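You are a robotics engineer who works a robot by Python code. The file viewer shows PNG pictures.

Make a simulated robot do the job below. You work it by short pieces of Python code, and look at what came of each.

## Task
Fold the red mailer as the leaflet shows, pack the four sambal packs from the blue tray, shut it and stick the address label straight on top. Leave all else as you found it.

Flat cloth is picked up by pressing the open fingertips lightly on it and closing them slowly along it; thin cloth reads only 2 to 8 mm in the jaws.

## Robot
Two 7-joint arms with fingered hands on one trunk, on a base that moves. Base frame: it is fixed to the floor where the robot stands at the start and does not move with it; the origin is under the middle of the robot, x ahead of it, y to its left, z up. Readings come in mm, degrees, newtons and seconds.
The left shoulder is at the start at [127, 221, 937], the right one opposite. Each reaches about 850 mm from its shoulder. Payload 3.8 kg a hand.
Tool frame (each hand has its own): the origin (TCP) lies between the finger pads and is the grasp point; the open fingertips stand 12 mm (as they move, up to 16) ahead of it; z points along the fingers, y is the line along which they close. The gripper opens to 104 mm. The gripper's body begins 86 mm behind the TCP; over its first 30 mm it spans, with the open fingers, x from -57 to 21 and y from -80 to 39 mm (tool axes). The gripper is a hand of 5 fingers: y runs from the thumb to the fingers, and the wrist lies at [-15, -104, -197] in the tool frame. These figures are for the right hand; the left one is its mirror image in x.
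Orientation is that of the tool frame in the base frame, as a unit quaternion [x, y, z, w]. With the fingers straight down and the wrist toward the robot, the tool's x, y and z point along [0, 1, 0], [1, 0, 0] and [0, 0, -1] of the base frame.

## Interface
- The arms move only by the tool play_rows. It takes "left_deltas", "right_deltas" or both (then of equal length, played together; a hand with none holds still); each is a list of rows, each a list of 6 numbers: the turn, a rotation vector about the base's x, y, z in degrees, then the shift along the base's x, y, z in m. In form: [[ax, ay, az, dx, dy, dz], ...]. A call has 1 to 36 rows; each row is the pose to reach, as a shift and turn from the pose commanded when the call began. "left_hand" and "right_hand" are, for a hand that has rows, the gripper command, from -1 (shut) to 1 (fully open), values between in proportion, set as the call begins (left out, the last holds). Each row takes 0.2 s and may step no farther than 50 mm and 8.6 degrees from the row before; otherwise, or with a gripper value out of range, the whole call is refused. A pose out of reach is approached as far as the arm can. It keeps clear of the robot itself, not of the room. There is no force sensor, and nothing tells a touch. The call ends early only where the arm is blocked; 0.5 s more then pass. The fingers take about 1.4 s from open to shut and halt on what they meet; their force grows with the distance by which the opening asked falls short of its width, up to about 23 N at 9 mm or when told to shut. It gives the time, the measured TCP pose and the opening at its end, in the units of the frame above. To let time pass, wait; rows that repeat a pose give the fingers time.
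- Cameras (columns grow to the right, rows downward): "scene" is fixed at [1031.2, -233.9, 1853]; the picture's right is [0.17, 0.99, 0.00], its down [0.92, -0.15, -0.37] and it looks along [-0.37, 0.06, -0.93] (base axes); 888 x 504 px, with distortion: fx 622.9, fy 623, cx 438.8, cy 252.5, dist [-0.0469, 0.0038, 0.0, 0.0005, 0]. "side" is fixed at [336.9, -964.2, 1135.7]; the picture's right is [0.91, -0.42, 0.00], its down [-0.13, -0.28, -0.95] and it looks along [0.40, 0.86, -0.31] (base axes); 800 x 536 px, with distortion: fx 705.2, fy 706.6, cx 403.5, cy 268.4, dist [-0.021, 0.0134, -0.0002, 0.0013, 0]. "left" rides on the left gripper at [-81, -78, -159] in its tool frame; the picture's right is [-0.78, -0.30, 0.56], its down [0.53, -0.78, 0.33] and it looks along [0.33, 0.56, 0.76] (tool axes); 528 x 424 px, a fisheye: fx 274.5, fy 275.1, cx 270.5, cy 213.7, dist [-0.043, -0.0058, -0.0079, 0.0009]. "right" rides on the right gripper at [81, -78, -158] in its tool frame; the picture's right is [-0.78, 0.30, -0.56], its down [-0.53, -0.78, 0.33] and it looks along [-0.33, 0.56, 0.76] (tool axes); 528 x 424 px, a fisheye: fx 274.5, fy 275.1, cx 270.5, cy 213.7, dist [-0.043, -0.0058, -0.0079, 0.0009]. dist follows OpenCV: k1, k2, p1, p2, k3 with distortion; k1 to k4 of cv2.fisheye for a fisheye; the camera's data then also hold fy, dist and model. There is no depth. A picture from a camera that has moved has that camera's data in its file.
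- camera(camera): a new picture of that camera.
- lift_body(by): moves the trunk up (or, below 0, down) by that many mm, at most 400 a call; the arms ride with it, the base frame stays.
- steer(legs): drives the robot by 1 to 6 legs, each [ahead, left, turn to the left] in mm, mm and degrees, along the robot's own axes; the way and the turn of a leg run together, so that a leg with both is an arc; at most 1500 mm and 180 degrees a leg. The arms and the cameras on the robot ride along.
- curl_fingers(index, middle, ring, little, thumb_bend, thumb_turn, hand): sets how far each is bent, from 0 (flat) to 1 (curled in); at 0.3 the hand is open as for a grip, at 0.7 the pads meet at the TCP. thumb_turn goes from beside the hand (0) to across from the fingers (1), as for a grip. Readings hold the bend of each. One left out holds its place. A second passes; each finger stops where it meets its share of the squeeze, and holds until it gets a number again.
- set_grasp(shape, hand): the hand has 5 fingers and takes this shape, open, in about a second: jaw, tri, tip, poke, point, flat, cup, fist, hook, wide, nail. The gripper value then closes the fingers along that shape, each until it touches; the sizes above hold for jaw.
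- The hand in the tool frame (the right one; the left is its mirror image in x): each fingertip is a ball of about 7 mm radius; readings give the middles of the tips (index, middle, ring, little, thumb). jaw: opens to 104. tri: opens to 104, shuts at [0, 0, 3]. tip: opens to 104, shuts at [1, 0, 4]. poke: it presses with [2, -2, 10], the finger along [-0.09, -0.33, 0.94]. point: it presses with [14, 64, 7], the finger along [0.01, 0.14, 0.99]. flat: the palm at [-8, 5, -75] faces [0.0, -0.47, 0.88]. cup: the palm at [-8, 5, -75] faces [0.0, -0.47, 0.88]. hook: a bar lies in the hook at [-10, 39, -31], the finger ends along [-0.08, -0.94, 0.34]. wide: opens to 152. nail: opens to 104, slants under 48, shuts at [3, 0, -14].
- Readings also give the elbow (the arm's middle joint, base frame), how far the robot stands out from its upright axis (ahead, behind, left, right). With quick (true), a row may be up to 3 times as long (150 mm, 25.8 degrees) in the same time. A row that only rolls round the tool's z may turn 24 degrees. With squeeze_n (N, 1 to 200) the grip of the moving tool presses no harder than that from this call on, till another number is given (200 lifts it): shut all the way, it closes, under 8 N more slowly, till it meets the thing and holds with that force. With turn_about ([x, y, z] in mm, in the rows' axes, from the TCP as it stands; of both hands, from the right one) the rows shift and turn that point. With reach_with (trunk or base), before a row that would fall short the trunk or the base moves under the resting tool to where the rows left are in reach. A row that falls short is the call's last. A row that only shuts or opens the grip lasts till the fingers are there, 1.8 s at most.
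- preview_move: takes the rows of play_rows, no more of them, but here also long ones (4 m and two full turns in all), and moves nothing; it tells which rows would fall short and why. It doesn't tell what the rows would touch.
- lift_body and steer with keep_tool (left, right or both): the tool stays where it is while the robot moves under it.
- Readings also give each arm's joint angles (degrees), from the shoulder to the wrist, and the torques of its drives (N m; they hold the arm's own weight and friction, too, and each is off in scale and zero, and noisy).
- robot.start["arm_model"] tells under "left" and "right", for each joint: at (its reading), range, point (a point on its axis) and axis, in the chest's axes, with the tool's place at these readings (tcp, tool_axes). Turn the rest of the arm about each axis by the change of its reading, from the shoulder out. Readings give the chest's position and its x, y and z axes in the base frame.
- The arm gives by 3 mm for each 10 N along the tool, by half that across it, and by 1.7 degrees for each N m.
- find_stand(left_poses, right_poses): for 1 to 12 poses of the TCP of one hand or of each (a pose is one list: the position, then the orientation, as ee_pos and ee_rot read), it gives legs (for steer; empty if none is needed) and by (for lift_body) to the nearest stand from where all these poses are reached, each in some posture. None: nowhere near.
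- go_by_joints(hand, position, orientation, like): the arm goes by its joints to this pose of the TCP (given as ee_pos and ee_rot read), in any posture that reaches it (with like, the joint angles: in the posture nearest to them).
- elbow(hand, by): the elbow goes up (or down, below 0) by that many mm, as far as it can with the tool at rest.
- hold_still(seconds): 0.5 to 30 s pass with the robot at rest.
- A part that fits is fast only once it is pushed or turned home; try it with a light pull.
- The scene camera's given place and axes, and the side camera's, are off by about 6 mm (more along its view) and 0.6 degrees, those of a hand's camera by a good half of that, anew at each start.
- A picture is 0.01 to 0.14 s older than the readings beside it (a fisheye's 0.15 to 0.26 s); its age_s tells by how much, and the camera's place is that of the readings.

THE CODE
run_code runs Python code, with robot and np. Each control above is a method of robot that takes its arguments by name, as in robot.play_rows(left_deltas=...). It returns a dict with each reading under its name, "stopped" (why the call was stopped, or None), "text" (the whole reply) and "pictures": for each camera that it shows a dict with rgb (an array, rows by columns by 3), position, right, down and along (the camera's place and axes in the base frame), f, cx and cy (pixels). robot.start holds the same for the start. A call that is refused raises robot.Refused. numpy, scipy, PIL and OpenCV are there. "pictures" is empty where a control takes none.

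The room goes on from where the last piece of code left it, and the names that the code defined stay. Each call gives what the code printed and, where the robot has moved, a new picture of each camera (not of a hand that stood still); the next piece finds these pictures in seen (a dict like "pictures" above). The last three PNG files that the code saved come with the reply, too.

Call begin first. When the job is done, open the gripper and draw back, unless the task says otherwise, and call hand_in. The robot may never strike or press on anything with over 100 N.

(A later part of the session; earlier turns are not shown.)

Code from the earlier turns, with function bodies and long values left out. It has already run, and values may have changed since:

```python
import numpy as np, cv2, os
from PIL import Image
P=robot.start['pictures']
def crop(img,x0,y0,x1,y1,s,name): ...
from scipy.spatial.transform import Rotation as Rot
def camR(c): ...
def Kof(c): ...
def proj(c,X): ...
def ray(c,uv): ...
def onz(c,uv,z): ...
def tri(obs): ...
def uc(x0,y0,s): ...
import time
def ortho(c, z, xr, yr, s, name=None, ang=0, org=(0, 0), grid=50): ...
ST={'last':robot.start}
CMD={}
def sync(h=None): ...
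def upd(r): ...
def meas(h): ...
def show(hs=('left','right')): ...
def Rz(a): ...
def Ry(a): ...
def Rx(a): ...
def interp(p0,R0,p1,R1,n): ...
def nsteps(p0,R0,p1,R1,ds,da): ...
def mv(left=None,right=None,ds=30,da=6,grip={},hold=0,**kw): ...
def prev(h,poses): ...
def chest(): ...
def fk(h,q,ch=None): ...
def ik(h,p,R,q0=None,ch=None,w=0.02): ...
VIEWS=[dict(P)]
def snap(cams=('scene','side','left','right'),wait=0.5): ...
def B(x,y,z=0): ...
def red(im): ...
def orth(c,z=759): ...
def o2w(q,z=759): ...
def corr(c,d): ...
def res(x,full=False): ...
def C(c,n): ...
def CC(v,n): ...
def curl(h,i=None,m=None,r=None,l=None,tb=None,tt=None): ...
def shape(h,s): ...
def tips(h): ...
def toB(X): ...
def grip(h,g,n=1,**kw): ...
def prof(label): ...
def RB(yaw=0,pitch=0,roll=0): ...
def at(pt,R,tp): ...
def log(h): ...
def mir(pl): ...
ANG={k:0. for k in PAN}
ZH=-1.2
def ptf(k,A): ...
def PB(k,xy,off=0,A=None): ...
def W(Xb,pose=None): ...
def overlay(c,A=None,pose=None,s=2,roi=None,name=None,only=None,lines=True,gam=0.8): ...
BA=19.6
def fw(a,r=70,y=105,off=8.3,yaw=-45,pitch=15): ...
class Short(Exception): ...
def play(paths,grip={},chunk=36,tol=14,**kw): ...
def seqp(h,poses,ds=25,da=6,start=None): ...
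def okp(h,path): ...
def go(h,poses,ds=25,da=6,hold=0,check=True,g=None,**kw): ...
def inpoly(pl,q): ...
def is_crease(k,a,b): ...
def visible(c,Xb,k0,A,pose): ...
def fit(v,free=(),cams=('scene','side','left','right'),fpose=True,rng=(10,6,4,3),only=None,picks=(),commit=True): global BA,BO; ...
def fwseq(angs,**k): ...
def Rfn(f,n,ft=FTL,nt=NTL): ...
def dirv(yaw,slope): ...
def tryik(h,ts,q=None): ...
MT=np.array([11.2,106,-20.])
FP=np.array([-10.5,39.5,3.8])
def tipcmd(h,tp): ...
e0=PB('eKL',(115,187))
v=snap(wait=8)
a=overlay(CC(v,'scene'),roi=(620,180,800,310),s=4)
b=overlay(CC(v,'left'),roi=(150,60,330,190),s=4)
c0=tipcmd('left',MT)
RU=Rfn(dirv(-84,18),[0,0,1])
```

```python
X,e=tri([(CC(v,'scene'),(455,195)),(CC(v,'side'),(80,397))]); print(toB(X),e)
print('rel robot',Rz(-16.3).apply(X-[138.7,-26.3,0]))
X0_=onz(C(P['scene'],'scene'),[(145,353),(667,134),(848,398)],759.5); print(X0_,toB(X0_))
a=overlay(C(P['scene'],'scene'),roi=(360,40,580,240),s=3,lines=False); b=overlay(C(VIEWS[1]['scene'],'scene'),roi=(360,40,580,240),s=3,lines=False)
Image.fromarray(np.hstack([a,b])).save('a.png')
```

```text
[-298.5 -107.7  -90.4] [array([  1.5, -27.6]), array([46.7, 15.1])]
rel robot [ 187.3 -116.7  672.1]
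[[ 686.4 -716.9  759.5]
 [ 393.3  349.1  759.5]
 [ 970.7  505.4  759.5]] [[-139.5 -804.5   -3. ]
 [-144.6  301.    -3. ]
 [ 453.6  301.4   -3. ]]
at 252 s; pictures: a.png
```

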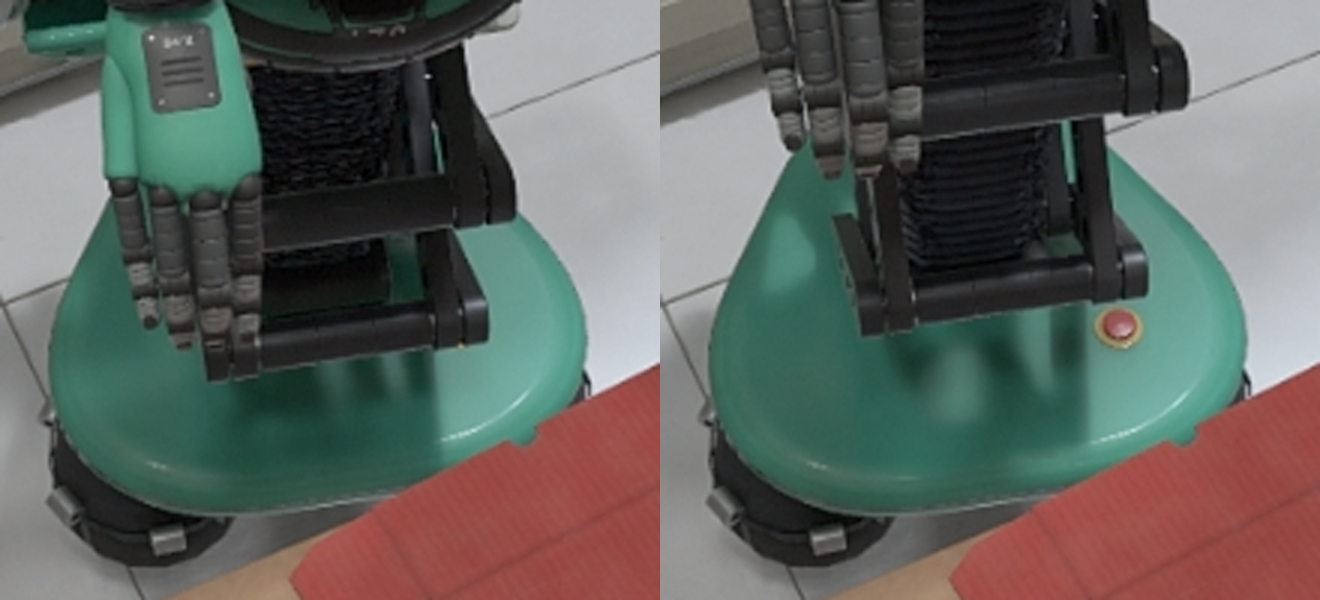

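```python
c0=tipcmd('left',MT)
go('left',[at(W(c0+[0,25,5]),CMD['left'][1],MT),at(B(115,215,80),CMD['left'][1],MT)],ds=12)
go('right',[(CMD['right'][0]+[0,0,30],CMD['right'][1])])
r=upd(robot.lift_body(by=-70,keep_tool='both')); upd(robot.hold_still(seconds=.5)); show(); sync()
print(ST['last']['chest position'])
v=snap(); ANG['eKL']=25; fit(v,['eKL','K','F'])
RU=Rfn(dirv(-86,18),[0,0,1])
tryik('left',[at(B(122,208,7),RU,MT),at(B(122,90,7),RU,MT),at(B(86,70,50),Rfn(dirv(-90,10),[-1,0,0]),MT),at(B(60,70,50),Rfn(dirv(-90,10),[-1,0,-.5]),MT)])
```

```text
left p [656.3 380.1 940.4] err [-0.3  1.3 -0.2] rerr [-0.   0.   0.1] w 96.3 q [ 52.  48. -21.  70. 138. -82.  97.] elb [241. 450. 893.]
right p [583.6  77.  794.1] err [ 1.8 -1.9 -0.2] rerr [0. 0. 0.] w 144.7 q [ 73.  41. -68. 130.  39. -85.  58.] elb [ 533. -322.  921.]
[185.9, -12.5, 1052.9]
fit: d [ 0.5 -0.3] BO [611.9  96. ] BA 15.1 {'eKL': 31.9, 'K': 0.1, 'F': 88.9} {'eKL': 87, 'K': 0, 'F': 51} med 0.49
[ 62.  35. -28.  41. 133. -98.  83.] e0.0 elb [-213.  390.  129.] wr [100. 475.  68.] d601
[ 54.  31. -29.  62. 132. -80.  89.] e0.0 elb [-228.  371.   95.] wr [100. 358.  68.] d563
[  56.   29.  -27.   63.  120. -102.    5.] e0.0 elb [-217.  361.   98.] wr [111. 340.  94.] d561
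[ 50.  33. -25.  74. 114. -99. -17.] e0.0 elb [-242.  378.   87.] wr [ 85. 338. 105.] d532
at 258 s; pictures: scene, right, left, side
```

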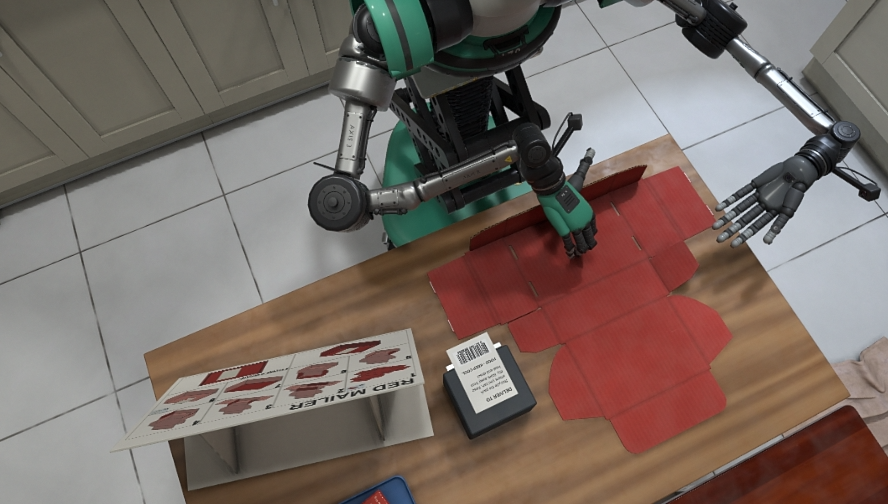

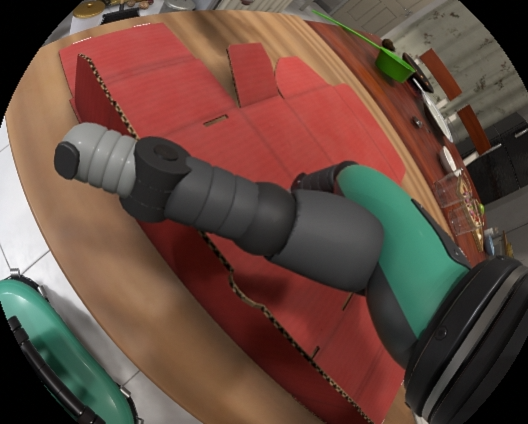

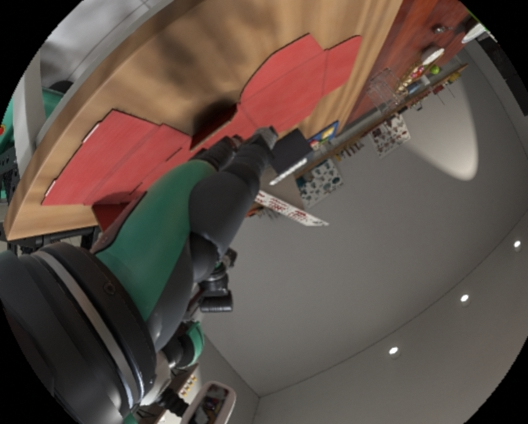

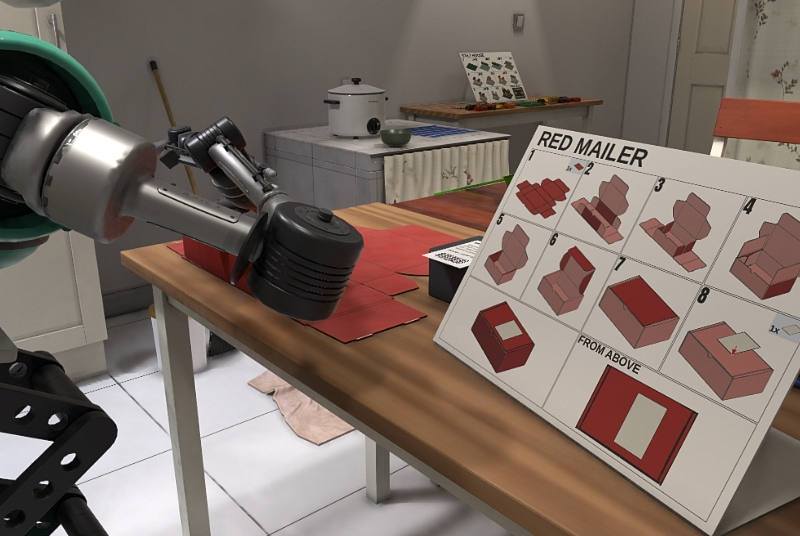

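```python
go('right',[at(B(8,-5,20),RB(22,0),FP)]); go('right',[at(B(8,-5,-4),RB(22,0),FP)],ds=7,hold=1); log('right')
RU=Rfn(dirv(-86,18),[0,0,1])
go('left',[at(B(128,203,50),RU,MT),at(B(130,200,7),RU,MT),at(B(132,145,6),RU,MT)],ds=12)
def kw(a,r,y,off,R=None,roll=1.0):
    R=R or RU
    Rr=Rot.from_rotvec(Rz(BA).apply([0,-1,0])*np.radians(a*roll))*R
    return at(W(PB('K',(76.5+r,y),off,{'K':a})),Rr,MT)
for a,y in [(0,138),(0,133),(4,131),(10,129),(18,128)]:
    go('left',[kw(a,56,y,7)],ds=4,hold=1,check=False); print(toB(tips('left'))[:3].ravel(),Rz(-BA).apply(meas('left')[0]-CMD['left'][0]))
v=snap(); ANG['eKL']=50; ANG['K']=12; fit(v,['eKL','K','lid'],rng=(14,10,6,4,3))
a=overlay(CC(v,'scene'),roi=(520,150,800,470),s=2); b=overlay(CC(v,'left'),roi=(60,0,380,213),s=3)
Image.fromarray(np.hstack([a[:639],b])).save('a.png')
```

```text
cmd [-32.6 -10.1  -0.2] err [ 1.3  0.7 10.7] tipz [ 8.8  9.2 11.5 25.7 98.1] ft [  5.8  33.    2.8 -10.7  38.    2.5 106.7 -47.  -89.1] tq [ 3.7  5.  -0.3 -0.9  0.8 -0.6 -0.1]
[154.  148.5  12.9 132.2 135.8   6.3 109.4 144.1  10.2] [-0.8 -1.   1.3]
[154.  144.7  13.7 132.4 134.    7.  109.4 140.3  10.9] [-0.9  0.1  2.1]
[154.  142.5  16.1 132.6 131.9   5.7 109.7 138.1  10.3] [ 0.4 -0.1 -0.9]
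[151.3 140.7  23.2 131.6 128.9  12.  107.8 136.2  12.8] [-0.  -0.6 -1.5]
[146.5 139.7  35.  127.2 127.2  24.9 105.  135.3  18.6] [-0.4  0.1 -0.2]
fit: d [ 0.5 -0.1] BO [612.3  96. ] BA 15.0 {'eKL': 78.2, 'K': 3.2, 'lid': -0.9} {'eKL': 81, 'K': 0, 'lid': 0} med 0.50
at 271 s; pictures: scene, right, left, side, a.png
```

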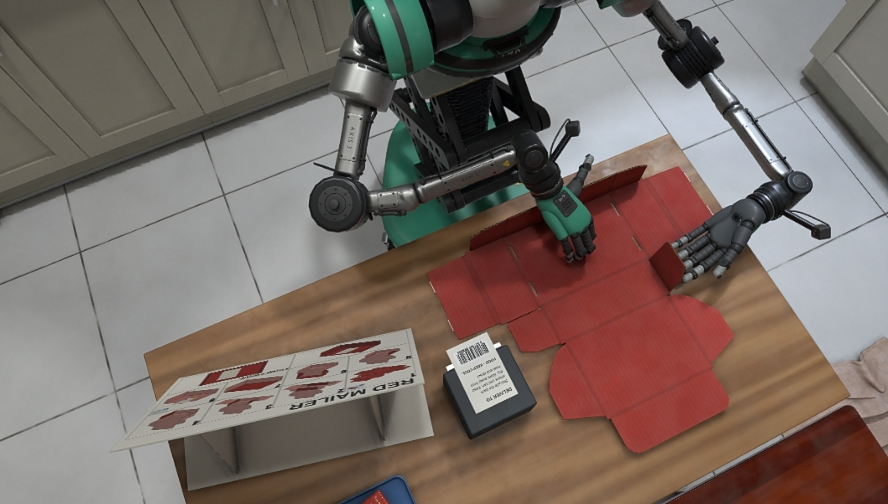

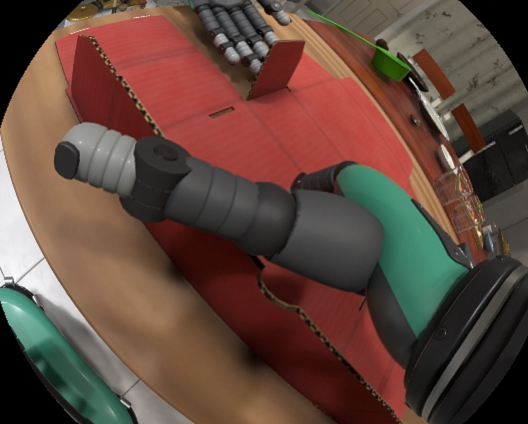

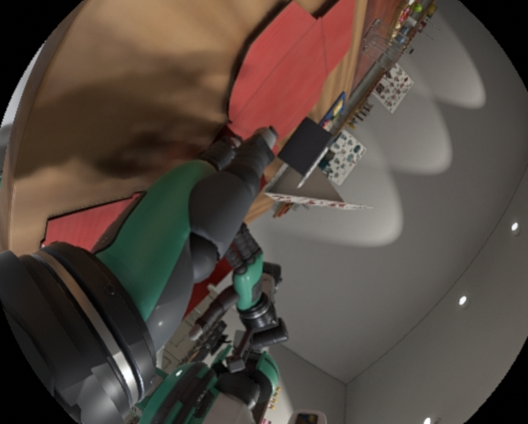

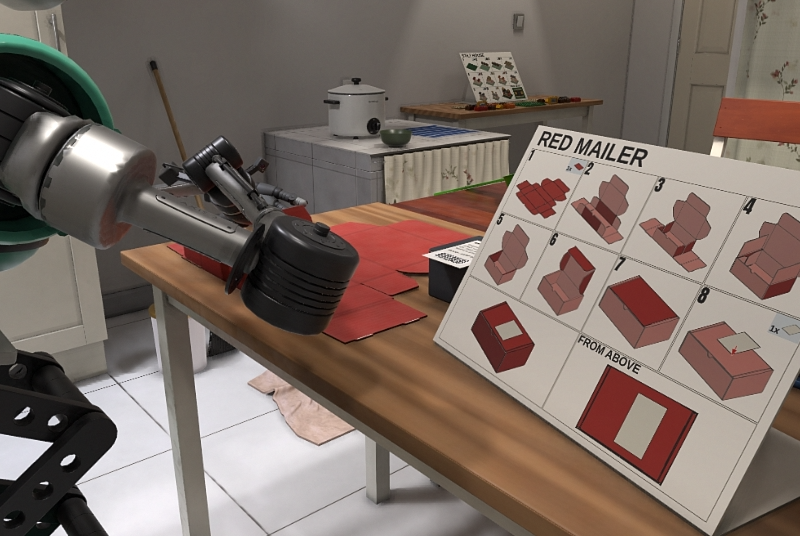

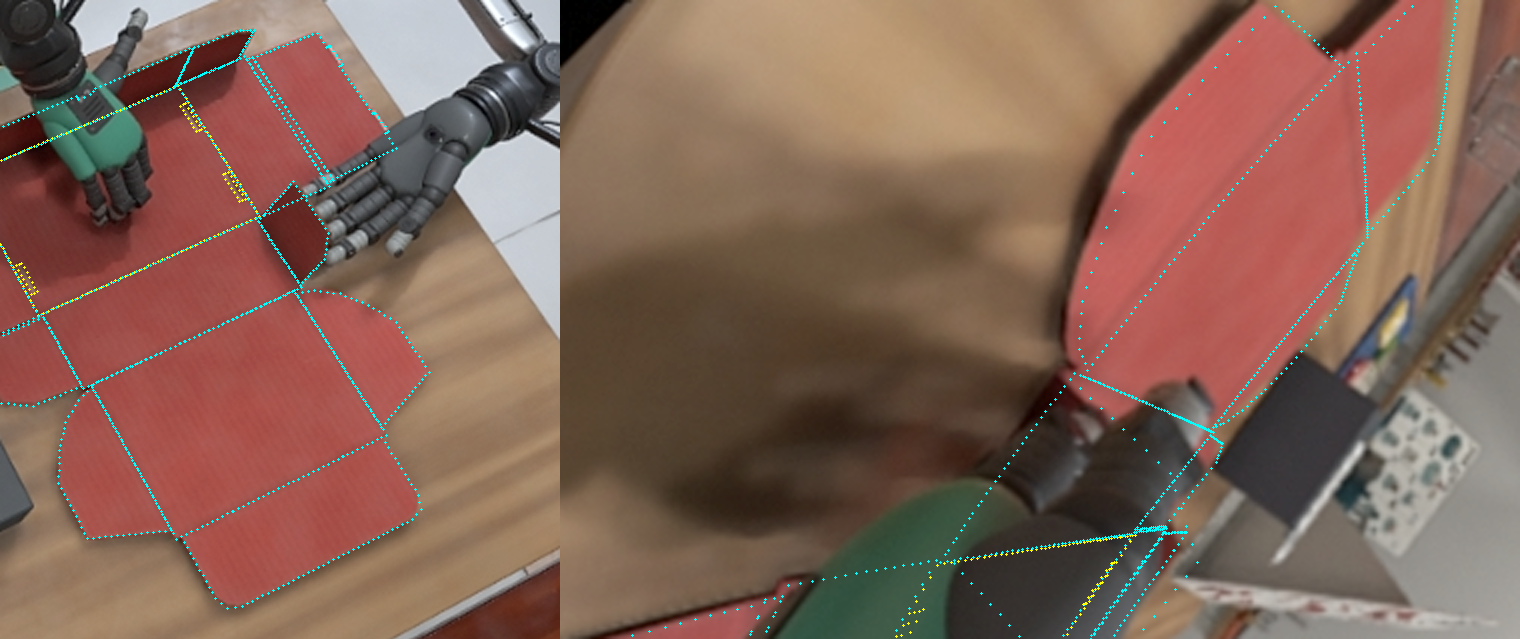

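```python
def wait(s):
    while s>0: upd(robot.hold_still(seconds=float(max(.5,min(30,s))))); s-=30
tA=CMD['left']; tB=(tA[0]+Rz(BA).apply([0,25,3]),tA[1])
for T in (20,90):
    t0=time.time()
    go('left',[tA],ds=8,check=False); wait(T); v=snap(('scene','right')); ANG['eKL']=78; fit(v,['eKL','K'],fpose=False)
    go('left',[tB],ds=8,check=False); v=snap(('scene','right')); ANG['eKL']=58; fit(v,['eKL','K'],fpose=False,rng=(16,10,6,4,3))
    print(T,time.time()-t0)
wait(20); v=snap(('scene','right')); fit(v,['eKL','K','F'],fpose=False)
```

```text
fit: d [-0. -0.] BO [612.3  96. ] BA 15.0 {'eKL': 80.4, 'K': 0.5} {'eKL': 65, 'K': 0} med 0.32
fit: d [-0. -0.] BO [612.3  96. ] BA 15.0 {'eKL': 61.5, 'K': 0.5} {'eKL': 66, 'K': 0} med 0.44
20 35.70330023765564
fit: d [ 0. -0.] BO [612.3  96. ] BA 14.9 {'eKL': 79.5, 'K': 0.5} {'eKL': 65, 'K': 0} med 0.47
fit: d [ 0. -0.] BO [612.3  96. ] BA 14.9 {'eKL': 65.1, 'K': 0.5} {'eKL': 65, 'K': 0} med 0.49
90 121.00260758399963
fit: d [-0. -0.] BO [612.3  96. ] BA 14.9 {'eKL': 65.2, 'K': 0.5, 'F': 88.5} {'eKL': 65, 'K': 0, 'F': 49} med 0.48
at 408 s; pictures: scene, left, side
```

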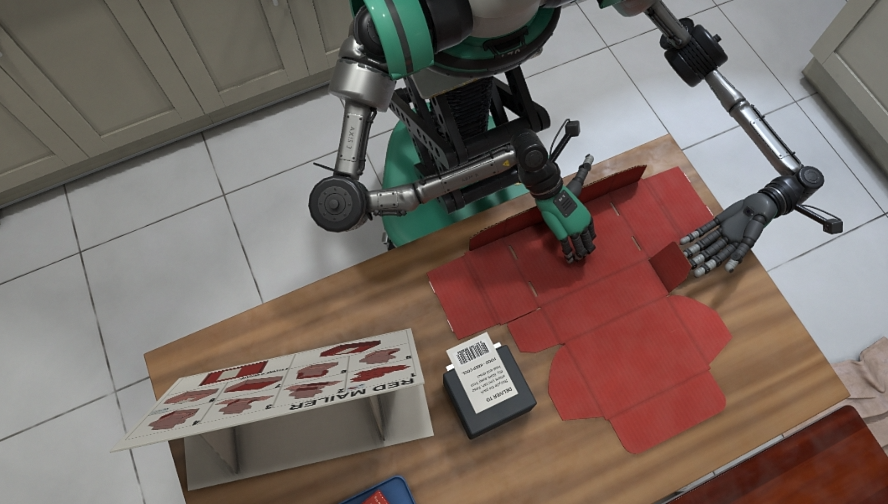

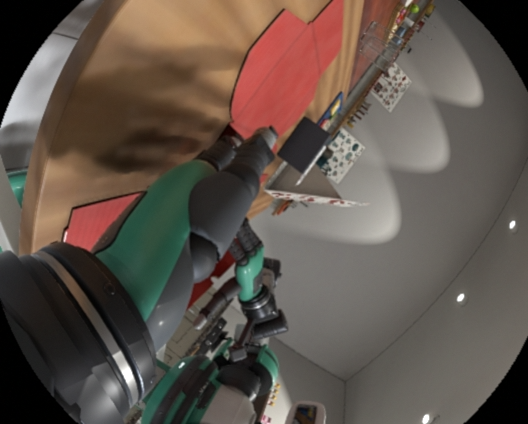

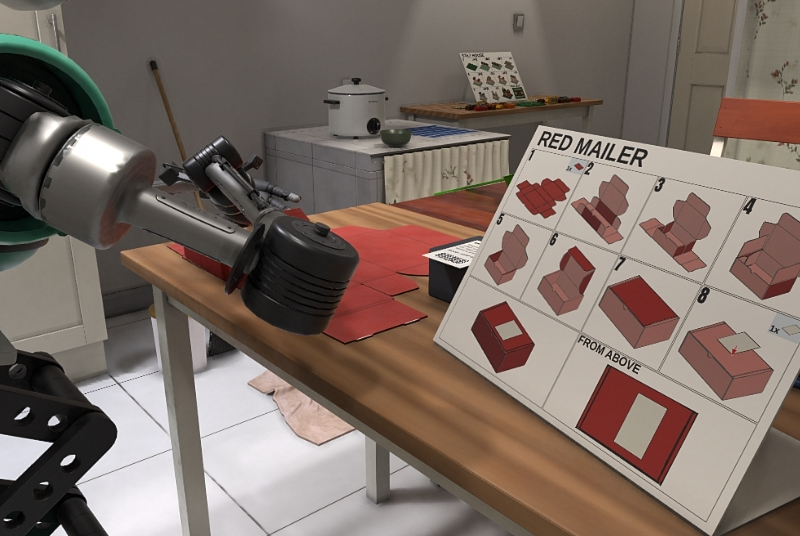

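```python
go('left',[at(B(120,215,60),RU,MT),at(B(110,220,130),RU,MT)]+[at(B(110,220,130),Rfn(dirv(-80,20),n),MT) for n in ([-1,0,1],[-1,0,0],[-1,0,-1],[0,0,-1])]+[(B(130,120,150),RB(-90,0))])
shape('left','tip'); 
go('right',[at(B(8,-5,20),RB(22,0),FP),at(B(35,15,20),RB(22,0),FP)]); go('right',[at(B(35,15,-5),RB(22,0),FP)],ds=7,hold=1); log('right')
go('left',[(B(131,122,52),RB(-90,0))],ds=15,hold=1); log('left'); show()
```

```text
cmd [-5.6  9.9 -1.2] err [ 0.1  1.8 11.8] tipz [ 8.6  8.8 11.5 24.2 99.5] ft [  5.6  34.2   3.1 -11.2  37.8   3.  106.5 -46.6 -90.2] tq [ 3.3  3.9 -1.  -0.5  1.1 -0.6 -0.1]
cmd [131. 122.  52.] err [-0.5 -1.9  1.5] tipz [ 51.1  99.7 109.1 114.6  51.4] ft [ -1.7  57.5   2.4   9.4  -4.3 -46.2   0.3 -58.8   2.1] tq [12.2  0.1  8.2  6.5  0.5  0.5  0. ]
left p [707.5 245.7 816. ] err [ 0.1 -2.   1.5] rerr [ 0.  -0.2  0.1] w 102.0 q [ 77.  23. -40.  66.  82. -92. -61.] elb [378. 373. 922.]
right p [603.5 105.7 773. ] err [-0.9  1.5 11.7] rerr [ 1.4 -1.7 -0.1] w 144.5 q [ 72.  36. -71. 123.  33. -82.  58.] elb [ 532. -298.  908.]
at 424 s; pictures: scene, right, left, side
```

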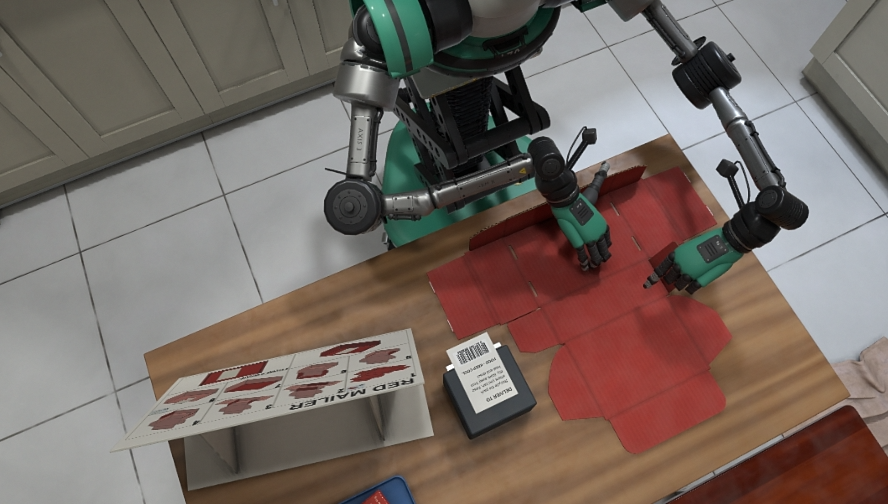

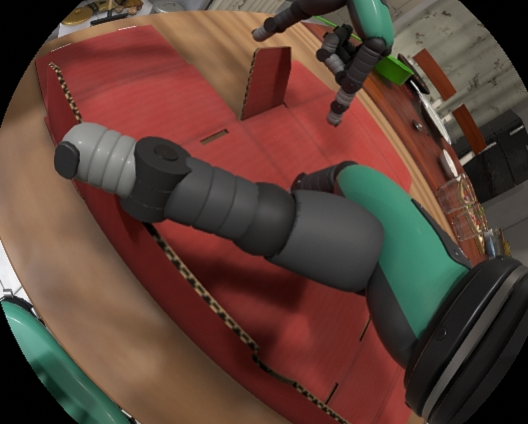

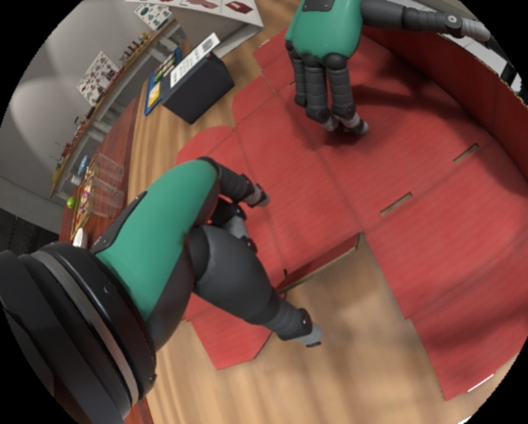

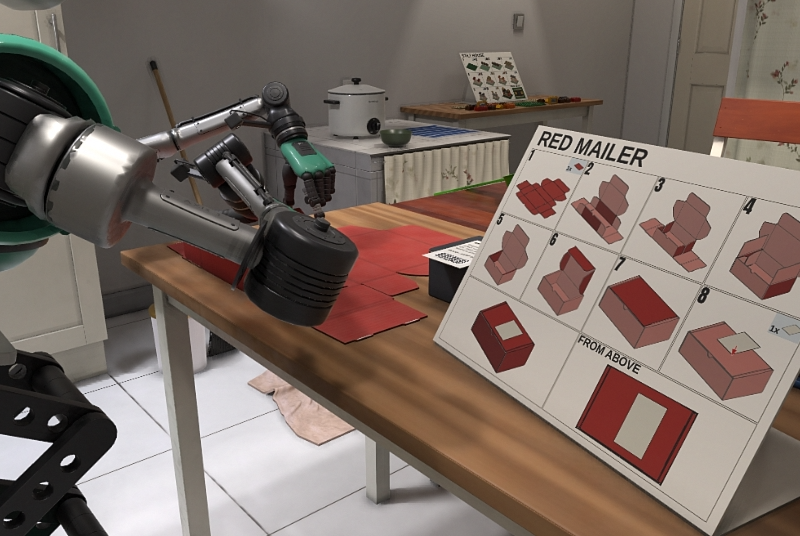

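```python
go('left',[(B(129,118,52),RB(-90,0))],ds=15,check=False)
grip('left',-1,n=3); print(ST['last']['left_gripper_width'],toB(tips('left'))[[0,4]])
PT=np.array([0,0,3.5]); c0=tipcmd('left',PT); R0=CMD['left'][1]
def karc(a,roll=0.5):
    Q=Rot.from_rotvec(np.array([0,-1,0])*np.radians(a)); h=np.array([76.5,0,ZH])
    return at(W(h+Q.apply(c0-h)),Rot.from_rotvec(Rz(BA).apply([0,-1,0])*np.radians(a*roll))*R0,PT)
go('left',[karc(a) for a in range(5,36,5)],ds=7,hold=1); log('left'); log('right')
v=snap(); ANG['eKL']=88; ANG['K']=30; fit(v,['eKL','K','lid'],rng=(16,10,6,4,3))
overlay(CC(v,'scene'),roi=(420,130,820,470),s=2,name='a.png')
```

```text
18.7 [[114.  101.1  51.1]
 [126.6 112.   54.8]]
cmd [ 89.9 118.   73. ] err [ 0.8 -0.8 -0.4] tipz [ 70.  130.8 143.1 151.1  72. ] ft [ -0.1  18.5   2.7   9.2  -1.6 -58.2  -2.3   7.3  -0.1] tq [10.  -0.1  9.4  6.9  1.1  0.5  0.2]
cmd [-5.6  9.9 -1.2] err [-0.1  2.  11.8] tipz [ 8.1  8.6 11.8 24.6 99.1] ft [  6.   33.7   3.8 -12.2  38.5   3.5 106.5 -46.6 -90.2] tq [ 4.2  3.2 -0.3 -1.   0.9 -0.5 -0.1]
fit: d [ 0.7 -0.5] BO [613.2  95.8] BA 14.9 {'eKL': 101.0, 'K': 30.7, 'lid': -1.7} {'eKL': 80, 'K': 0, 'lid': 0} med 0.51
at 432 s; pictures: scene, left, side, a.png
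```

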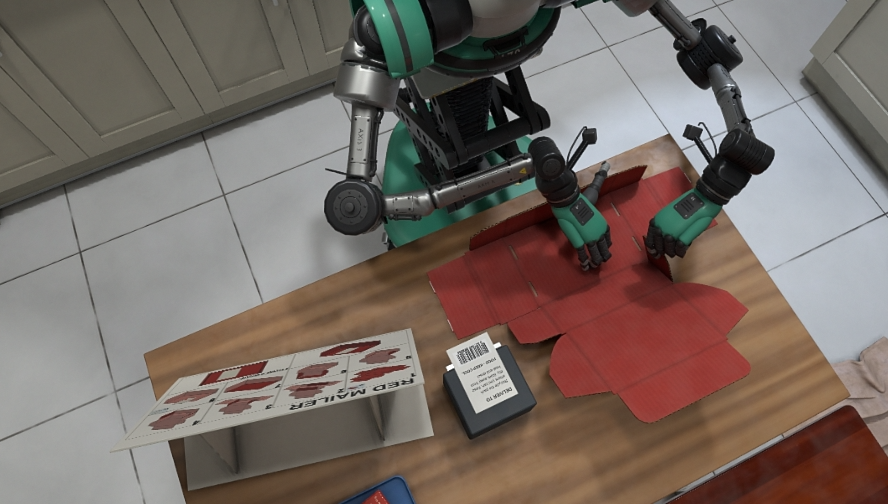

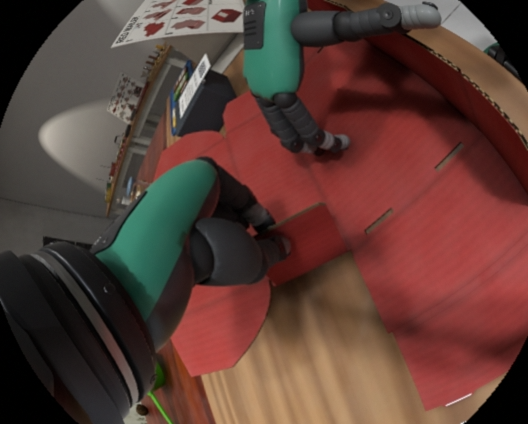

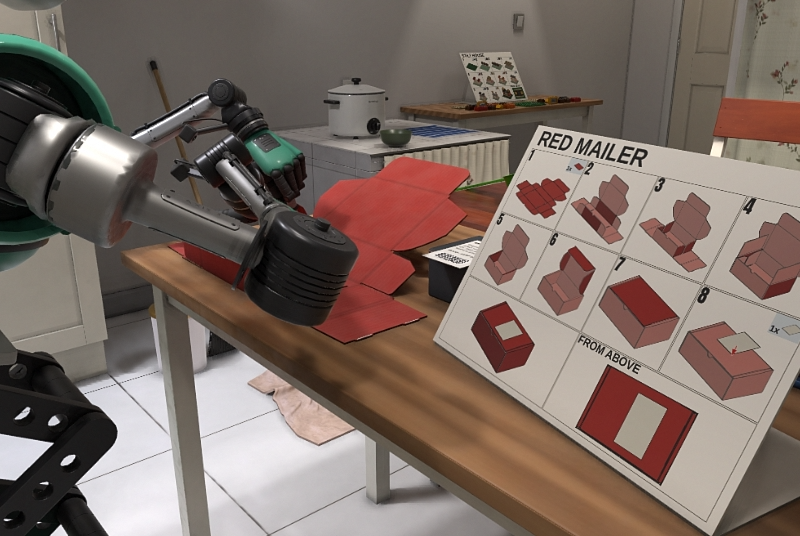

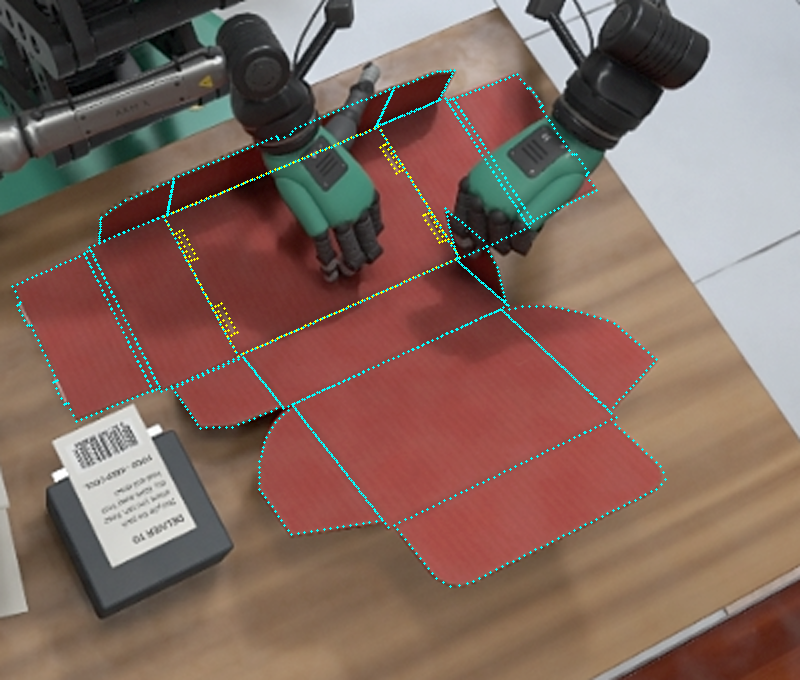

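```python
def karc2(a,dy):
    p,R=karc(a); return (p+Rz(BA).apply([0,dy,0]),R)
go('left',[karc2(a,min(12,(a-35)*.6)) for a in range(40,81,5)],ds=7,hold=1); log('left'); log('right')
v=snap(wait=10); ANG['eKL']=88; ANG['K']=74; fit(v,['eKL','K','lid'],rng=(16,10,6,4,3))
go('left',[karc2(a,12) for a in (72,64,56)],ds=7,hold=1,check=False)
grip('left',0.6,n=4)
v=snap(); ANG['eKL']=78; ANG['K']=52; fit(v,['eKL','K','lid'],rng=(16,10,6,4,3))
overlay(CC(v,'scene'),roi=(420,130,820,470),s=2,name='a.png')
```

```text
cmd [ 34.4 130.   61.8] err [ 0.8 -1.4  1.2] tipz [ 60.5 113.2 129.4 140.4  62.3] ft [ -0.1  19.6   3.3   9.2  -1.6 -58.2  -2.2   8.1  -0.9] tq [5.7 4.2 7.6 6.  0.6 0.1 0.2]
cmd [-6.3 10.4 -1.2] err [-0.4  1.7 12.5] tipz [ 8.8  9.2 12.5 25.2 99.8] ft [  6.   33.7   3.8 -12.2  38.5   3.5 106.5 -46.6 -90.2] tq [ 4.4  3.7 -0.3 -1.5  0.8 -0.7 -0.1]
fit: d [-0.8 -0.2] BO [612.5  95.4] BA 15.3 {'eKL': 93.8, 'K': 73.1, 'lid': -2.6} {'eKL': 69, 'K': 0, 'lid': 0} med 0.50
fit: d [0.3 0. ] BO [612.8  95.5] BA 15.1 {'eKL': 74.4, 'K': 48.1, 'lid': -2.6} {'eKL': 74, 'K': 0, 'lid': 0} med 0.50
at 450 s; pictures: scene, left, side, a.png
```

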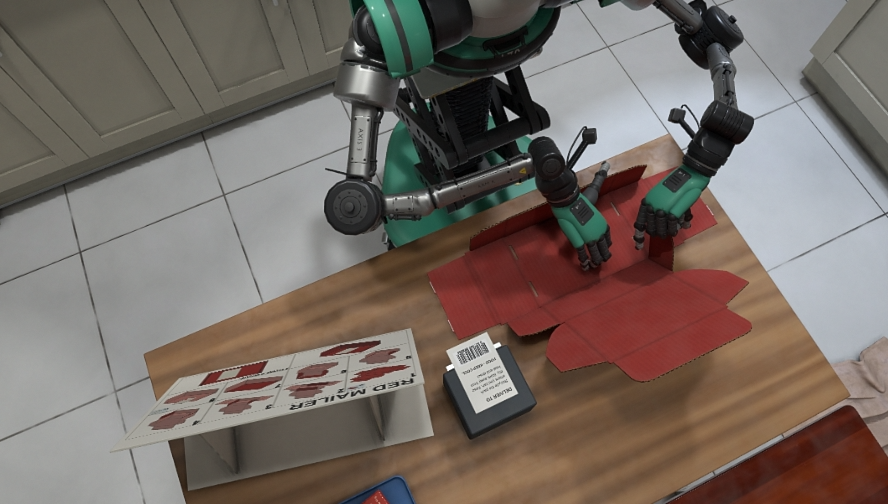

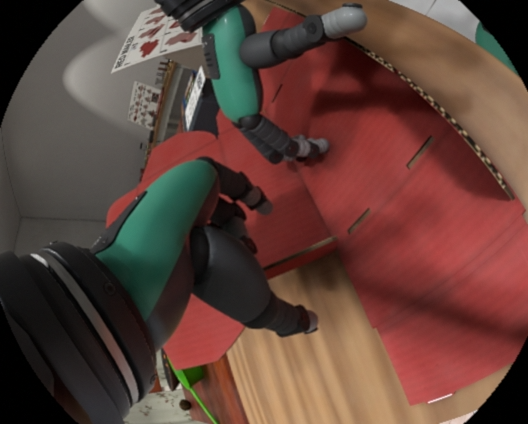

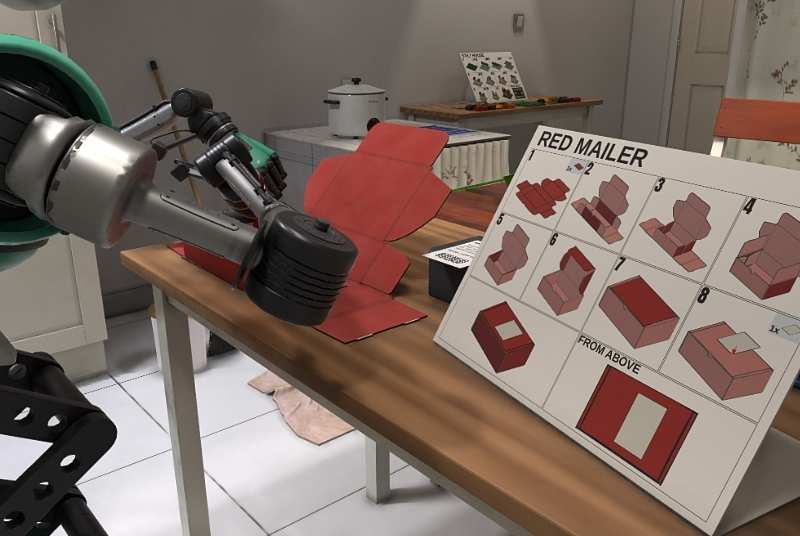

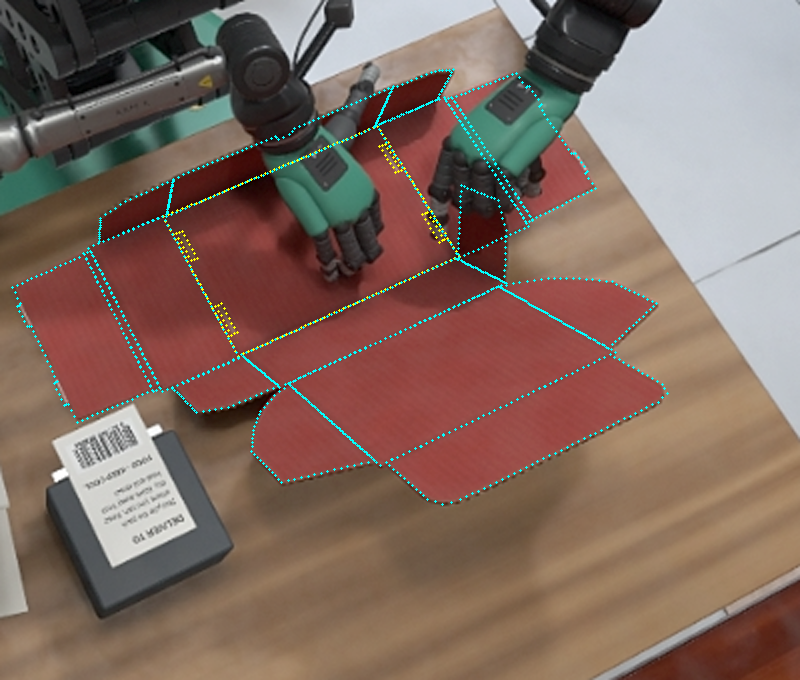

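```python
grip('left',1,n=2)
IT=np.array([-1,57.5,2.4])
def rollx(R,a): return Rot.from_rotvec(Rz(BA).apply([0,-1,0])*np.radians(a))*R
Rk=rollx(RB(-90,0),42)
def ek(e,d=55,x=116,off=8.3): return at(W(PB('eKL',(x,115+d),off,{'eKL':e})),Rk,IT)
go('left',[ek(95)]+[ek(e) for e in (80,65,50,35,20,10,0,-6)],ds=10,hold=1); log('left')
v=snap(wait=1); ANG['eKL']=0; fit(v,['eKL','K','lid'],rng=(10,6,4,3))
wait(60)
go('left',[ek(10),ek(30),ek(50)],ds=10,check=False)
v=snap(wait=1); ANG['eKL']=14; fit(v,['eKL','K','lid'],rng=(16,10,6,4,3))
```

```text
cmd [100.1 228.1  32.3] err [-1.8 -0.9  1. ] tipz [ 30.8  74.7  90.9 104.1  32.4] ft [ -0.6  56.7   3.2   9.3  -4.1 -47.5   0.1 -58.7   0.9] tq [ 7.1  7.3 10.3  5.1  0.1  1.   0. ]
fit: d [-0.3 -0.4] BO [612.6  95. ] BA 15.3 {'eKL': -4.1, 'K': 44.6, 'lid': -2.4} {'eKL': 81, 'K': 0, 'lid': 0} med 0.50
fit: d [-0.  -0.2] BO [612.6  94.8] BA 15.3 {'eKL': 7.5, 'K': 44.6, 'lid': -2.3} {'eKL': 88, 'K': 0, 'lid': 0} med 0.54
at 526 s; pictures: scene, left, side
```

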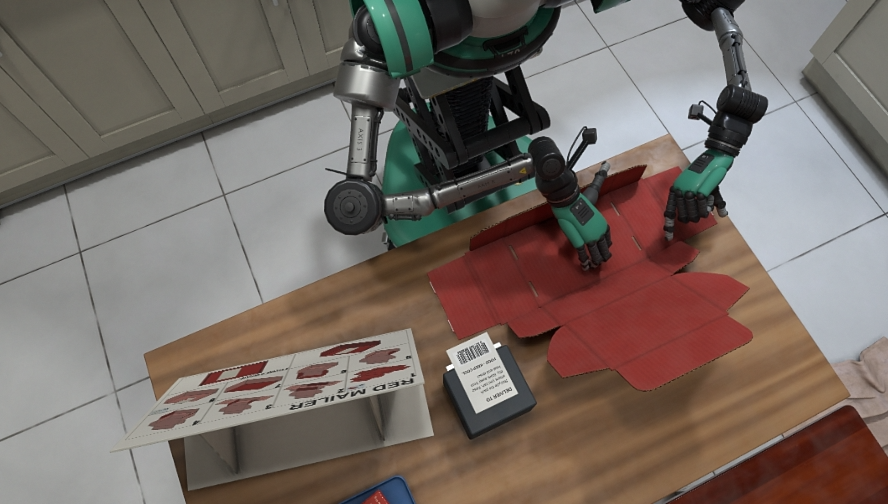

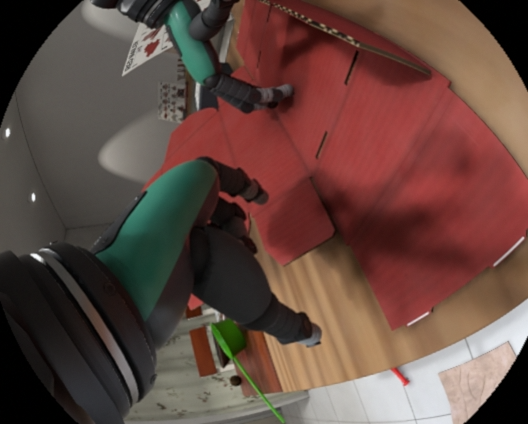

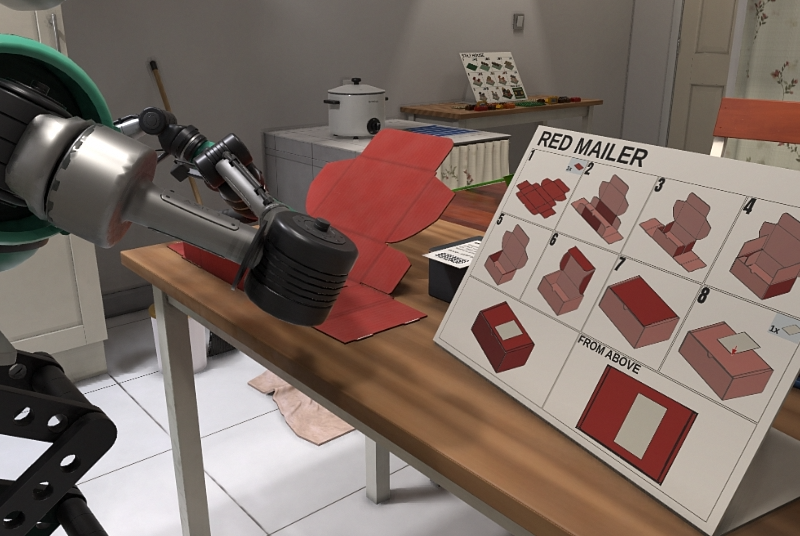

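```python
go('left',[(B(40,260,120),RB(-90,0))])
shape('left','flat'); curl('left',0.0,0.06,0.13,0.15); wait(1.5); ft=np.array(ST['last']['left_fingertips']); print(ft)
go('right',[at(B(35,15,20),RB(22,0),FP),at(B(-2,10,20),RB(22,0),FP)]); go('right',[at(B(-2,10,-5),RB(22,0),FP)],ds=7,hold=1); log('right')
def kpush(a,y,r=70,off=8.3,ra=None):
    ra=a if ra is None else ra
    n=np.array([-np.sin(np.radians(ra)),0,np.cos(np.radians(ra))])
    return at(W(PB('K',(76.5+r,y),-off,{'K':a})),Rfn(dirv(-90,12),n),ft[2])
for a in (40,70,113):
    p,R=kpush(a,70); X=toB(p+R.apply(ft)); Rm,t=ptf('K',{**ANG,'K':a}); print(a,'\n',np.c_[(X-t)@Rm-[76.5,0,0],X[:,2]])
tryik('left',[kpush(33,215,ra=40),kpush(33,70,ra=40),kpush(70,70),kpush(113,70)])
```

```text
[[-11.7  95.8 -23.7]
 [ 10.9  97.9 -11.2]
 [ 29.5  82.7 -10.7]
 [ 51.4  65.9 -26.6]
 [-40.9  57.1 -48.2]]
cmd [-42.6   4.9  -1.2] err [-0.3  0.7 11.7] tipz [ 8.2  9.4 11.6 24.3 99.2] ft [  5.6  33.9   3.6 -11.5  38.    2.5 106.5 -46.6 -90.2] tq [ 2.6  3.2 -1.2 -0.5  1.2 -0.2 -0.1]
40 
 [[110.8  64.  -28.   49.5]
 [ 87.   57.  -20.4  40. ]
 [ 70.   70.   -9.5  37.4]
 [ 51.4  95.9  -9.3  25.7]
 [145.8 104.5 -18.7  79.1]]
70 
 [[110.   59.9 -27.8  93.1]
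 [ 86.   55.1 -19.4  73.4]
 [ 70.   70.   -9.5  61.7]
 [ 53.   96.9 -11.3  45.2]
 [147.6  98.8 -22.6 130.1]]
113 
 [[109.5  57.4 -27.3 109.8]
 [ 85.8  53.8 -17.6  84.2]
 [ 70.   70.   -9.5  66.5]
 [ 52.8  96.3 -14.8  52.7]
 [147.   96.7 -29.1 145. ]]
[  79.   24.  -20.   11.  112. -114.   36.] e34.5 elb [-154.  344.  181.] wr [130. 473.  75.] d623
[  80.   11.  -21.   11.  110. -107.   35.] e7.8 elb [-135.  277.  176.] wr [169. 331.  63.] d623
[  67.   17.  -18.   46.  110. -108.   24.] e0.0 elb [-172.  310.  120.] wr [157. 325. 114.] d595
[  52.   24.  -15.   76.  105. -105.   -4.] e0.0 elb [-225.  344.   76.] wr [ 94. 318. 151.] d524
at 536 s; pictures: scene, right, left, side
```

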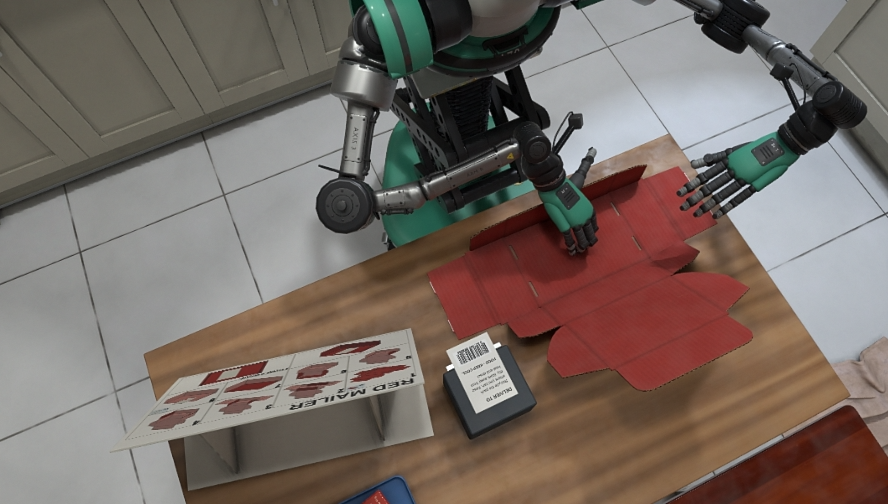

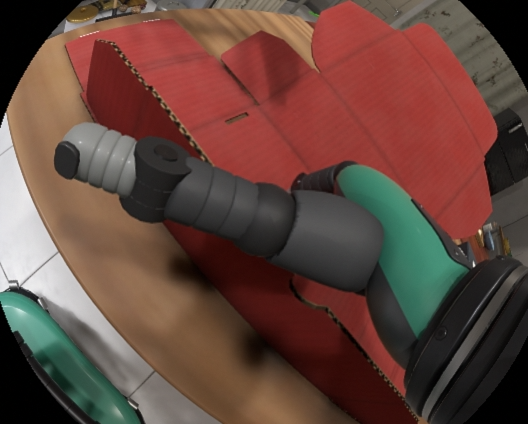

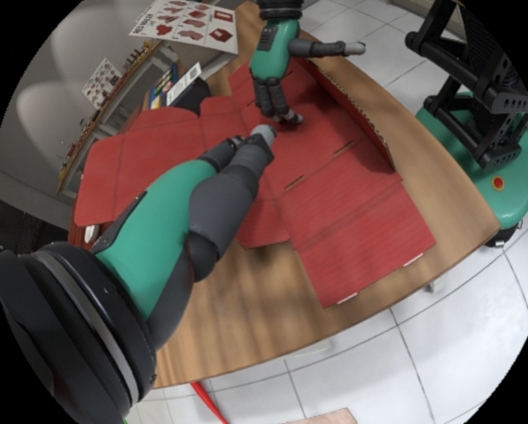

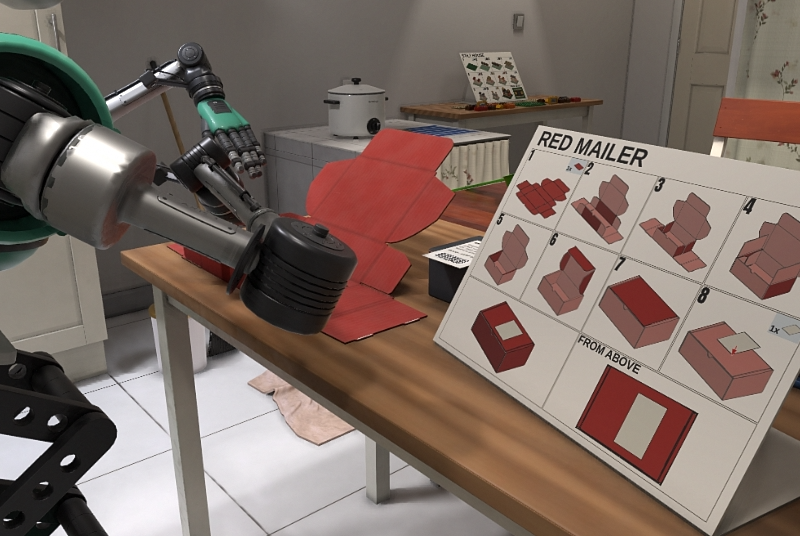

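```python
go('right',[at(B(-2,10,35),RB(22,0),FP)])
r=upd(robot.steer(legs=[[50,25,0]],keep_tool='both')); wait(.5); show(); sync(); print(ST['last']['robot x, y, heading'])
def kpush(a,y,r=70,off=8.3,ra=None,yaw=-90):
    ra=a if ra is None else ra
    n=np.array([-np.sin(np.radians(ra)),0,np.cos(np.radians(ra))])
    return at(W(PB('K',(76.5+r,y),-off,{'K':a})),Rfn(dirv(yaw,12),n),ft[2])
tryik('left',[kpush(33,212,ra=45,yaw=-80),kpush(33,150,ra=45,yaw=-86),kpush(35,70,ra=45),kpush(70,70),kpush(113,70)])
```

```text
left p [586.3 355.9 882.7] err [ 3.5 -0.3  0.2] rerr [ 0.  -0.2  0. ] w 39.6 q [ 62.  54. -27. 105. 102. -96. -50.] elb [284. 509. 933.]
right p [569.5  88.4 801.4] err [-0.8  0.   0.1] rerr [ 0.3  0.  -0.1] w 144.8 q [ 71.  44. -69. 143.  36. -92.  65.] elb [ 565. -298.  916.]
[182.9, 9.8, 16.2]
[ 57.  39. -31.  54. 139. -97.  40.] e0.0 elb [-185.  432.  114.] wr [138. 475.  63.] d580
[ 61.  33. -35.  52. 136. -97.  40.] e0.0 elb [-161.  402.  111.] wr [165. 411.  63.] d583
[ 63.  25. -38.  53. 134. -93.  42.] e0.0 elb [-143.  367.  107.] wr [182. 329.  65.] d582
[ 59.  31. -35.  70. 130. -92.  28.] e0.0 elb [-165.  396.  102.] wr [157. 325. 114.] d541
[ 49.  39. -30.  93. 119. -88.  -3.] e0.0 elb [-209.  432.   92.] wr [ 94. 318. 151.] d470
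at 540 s; pictures: scene, right, side
```

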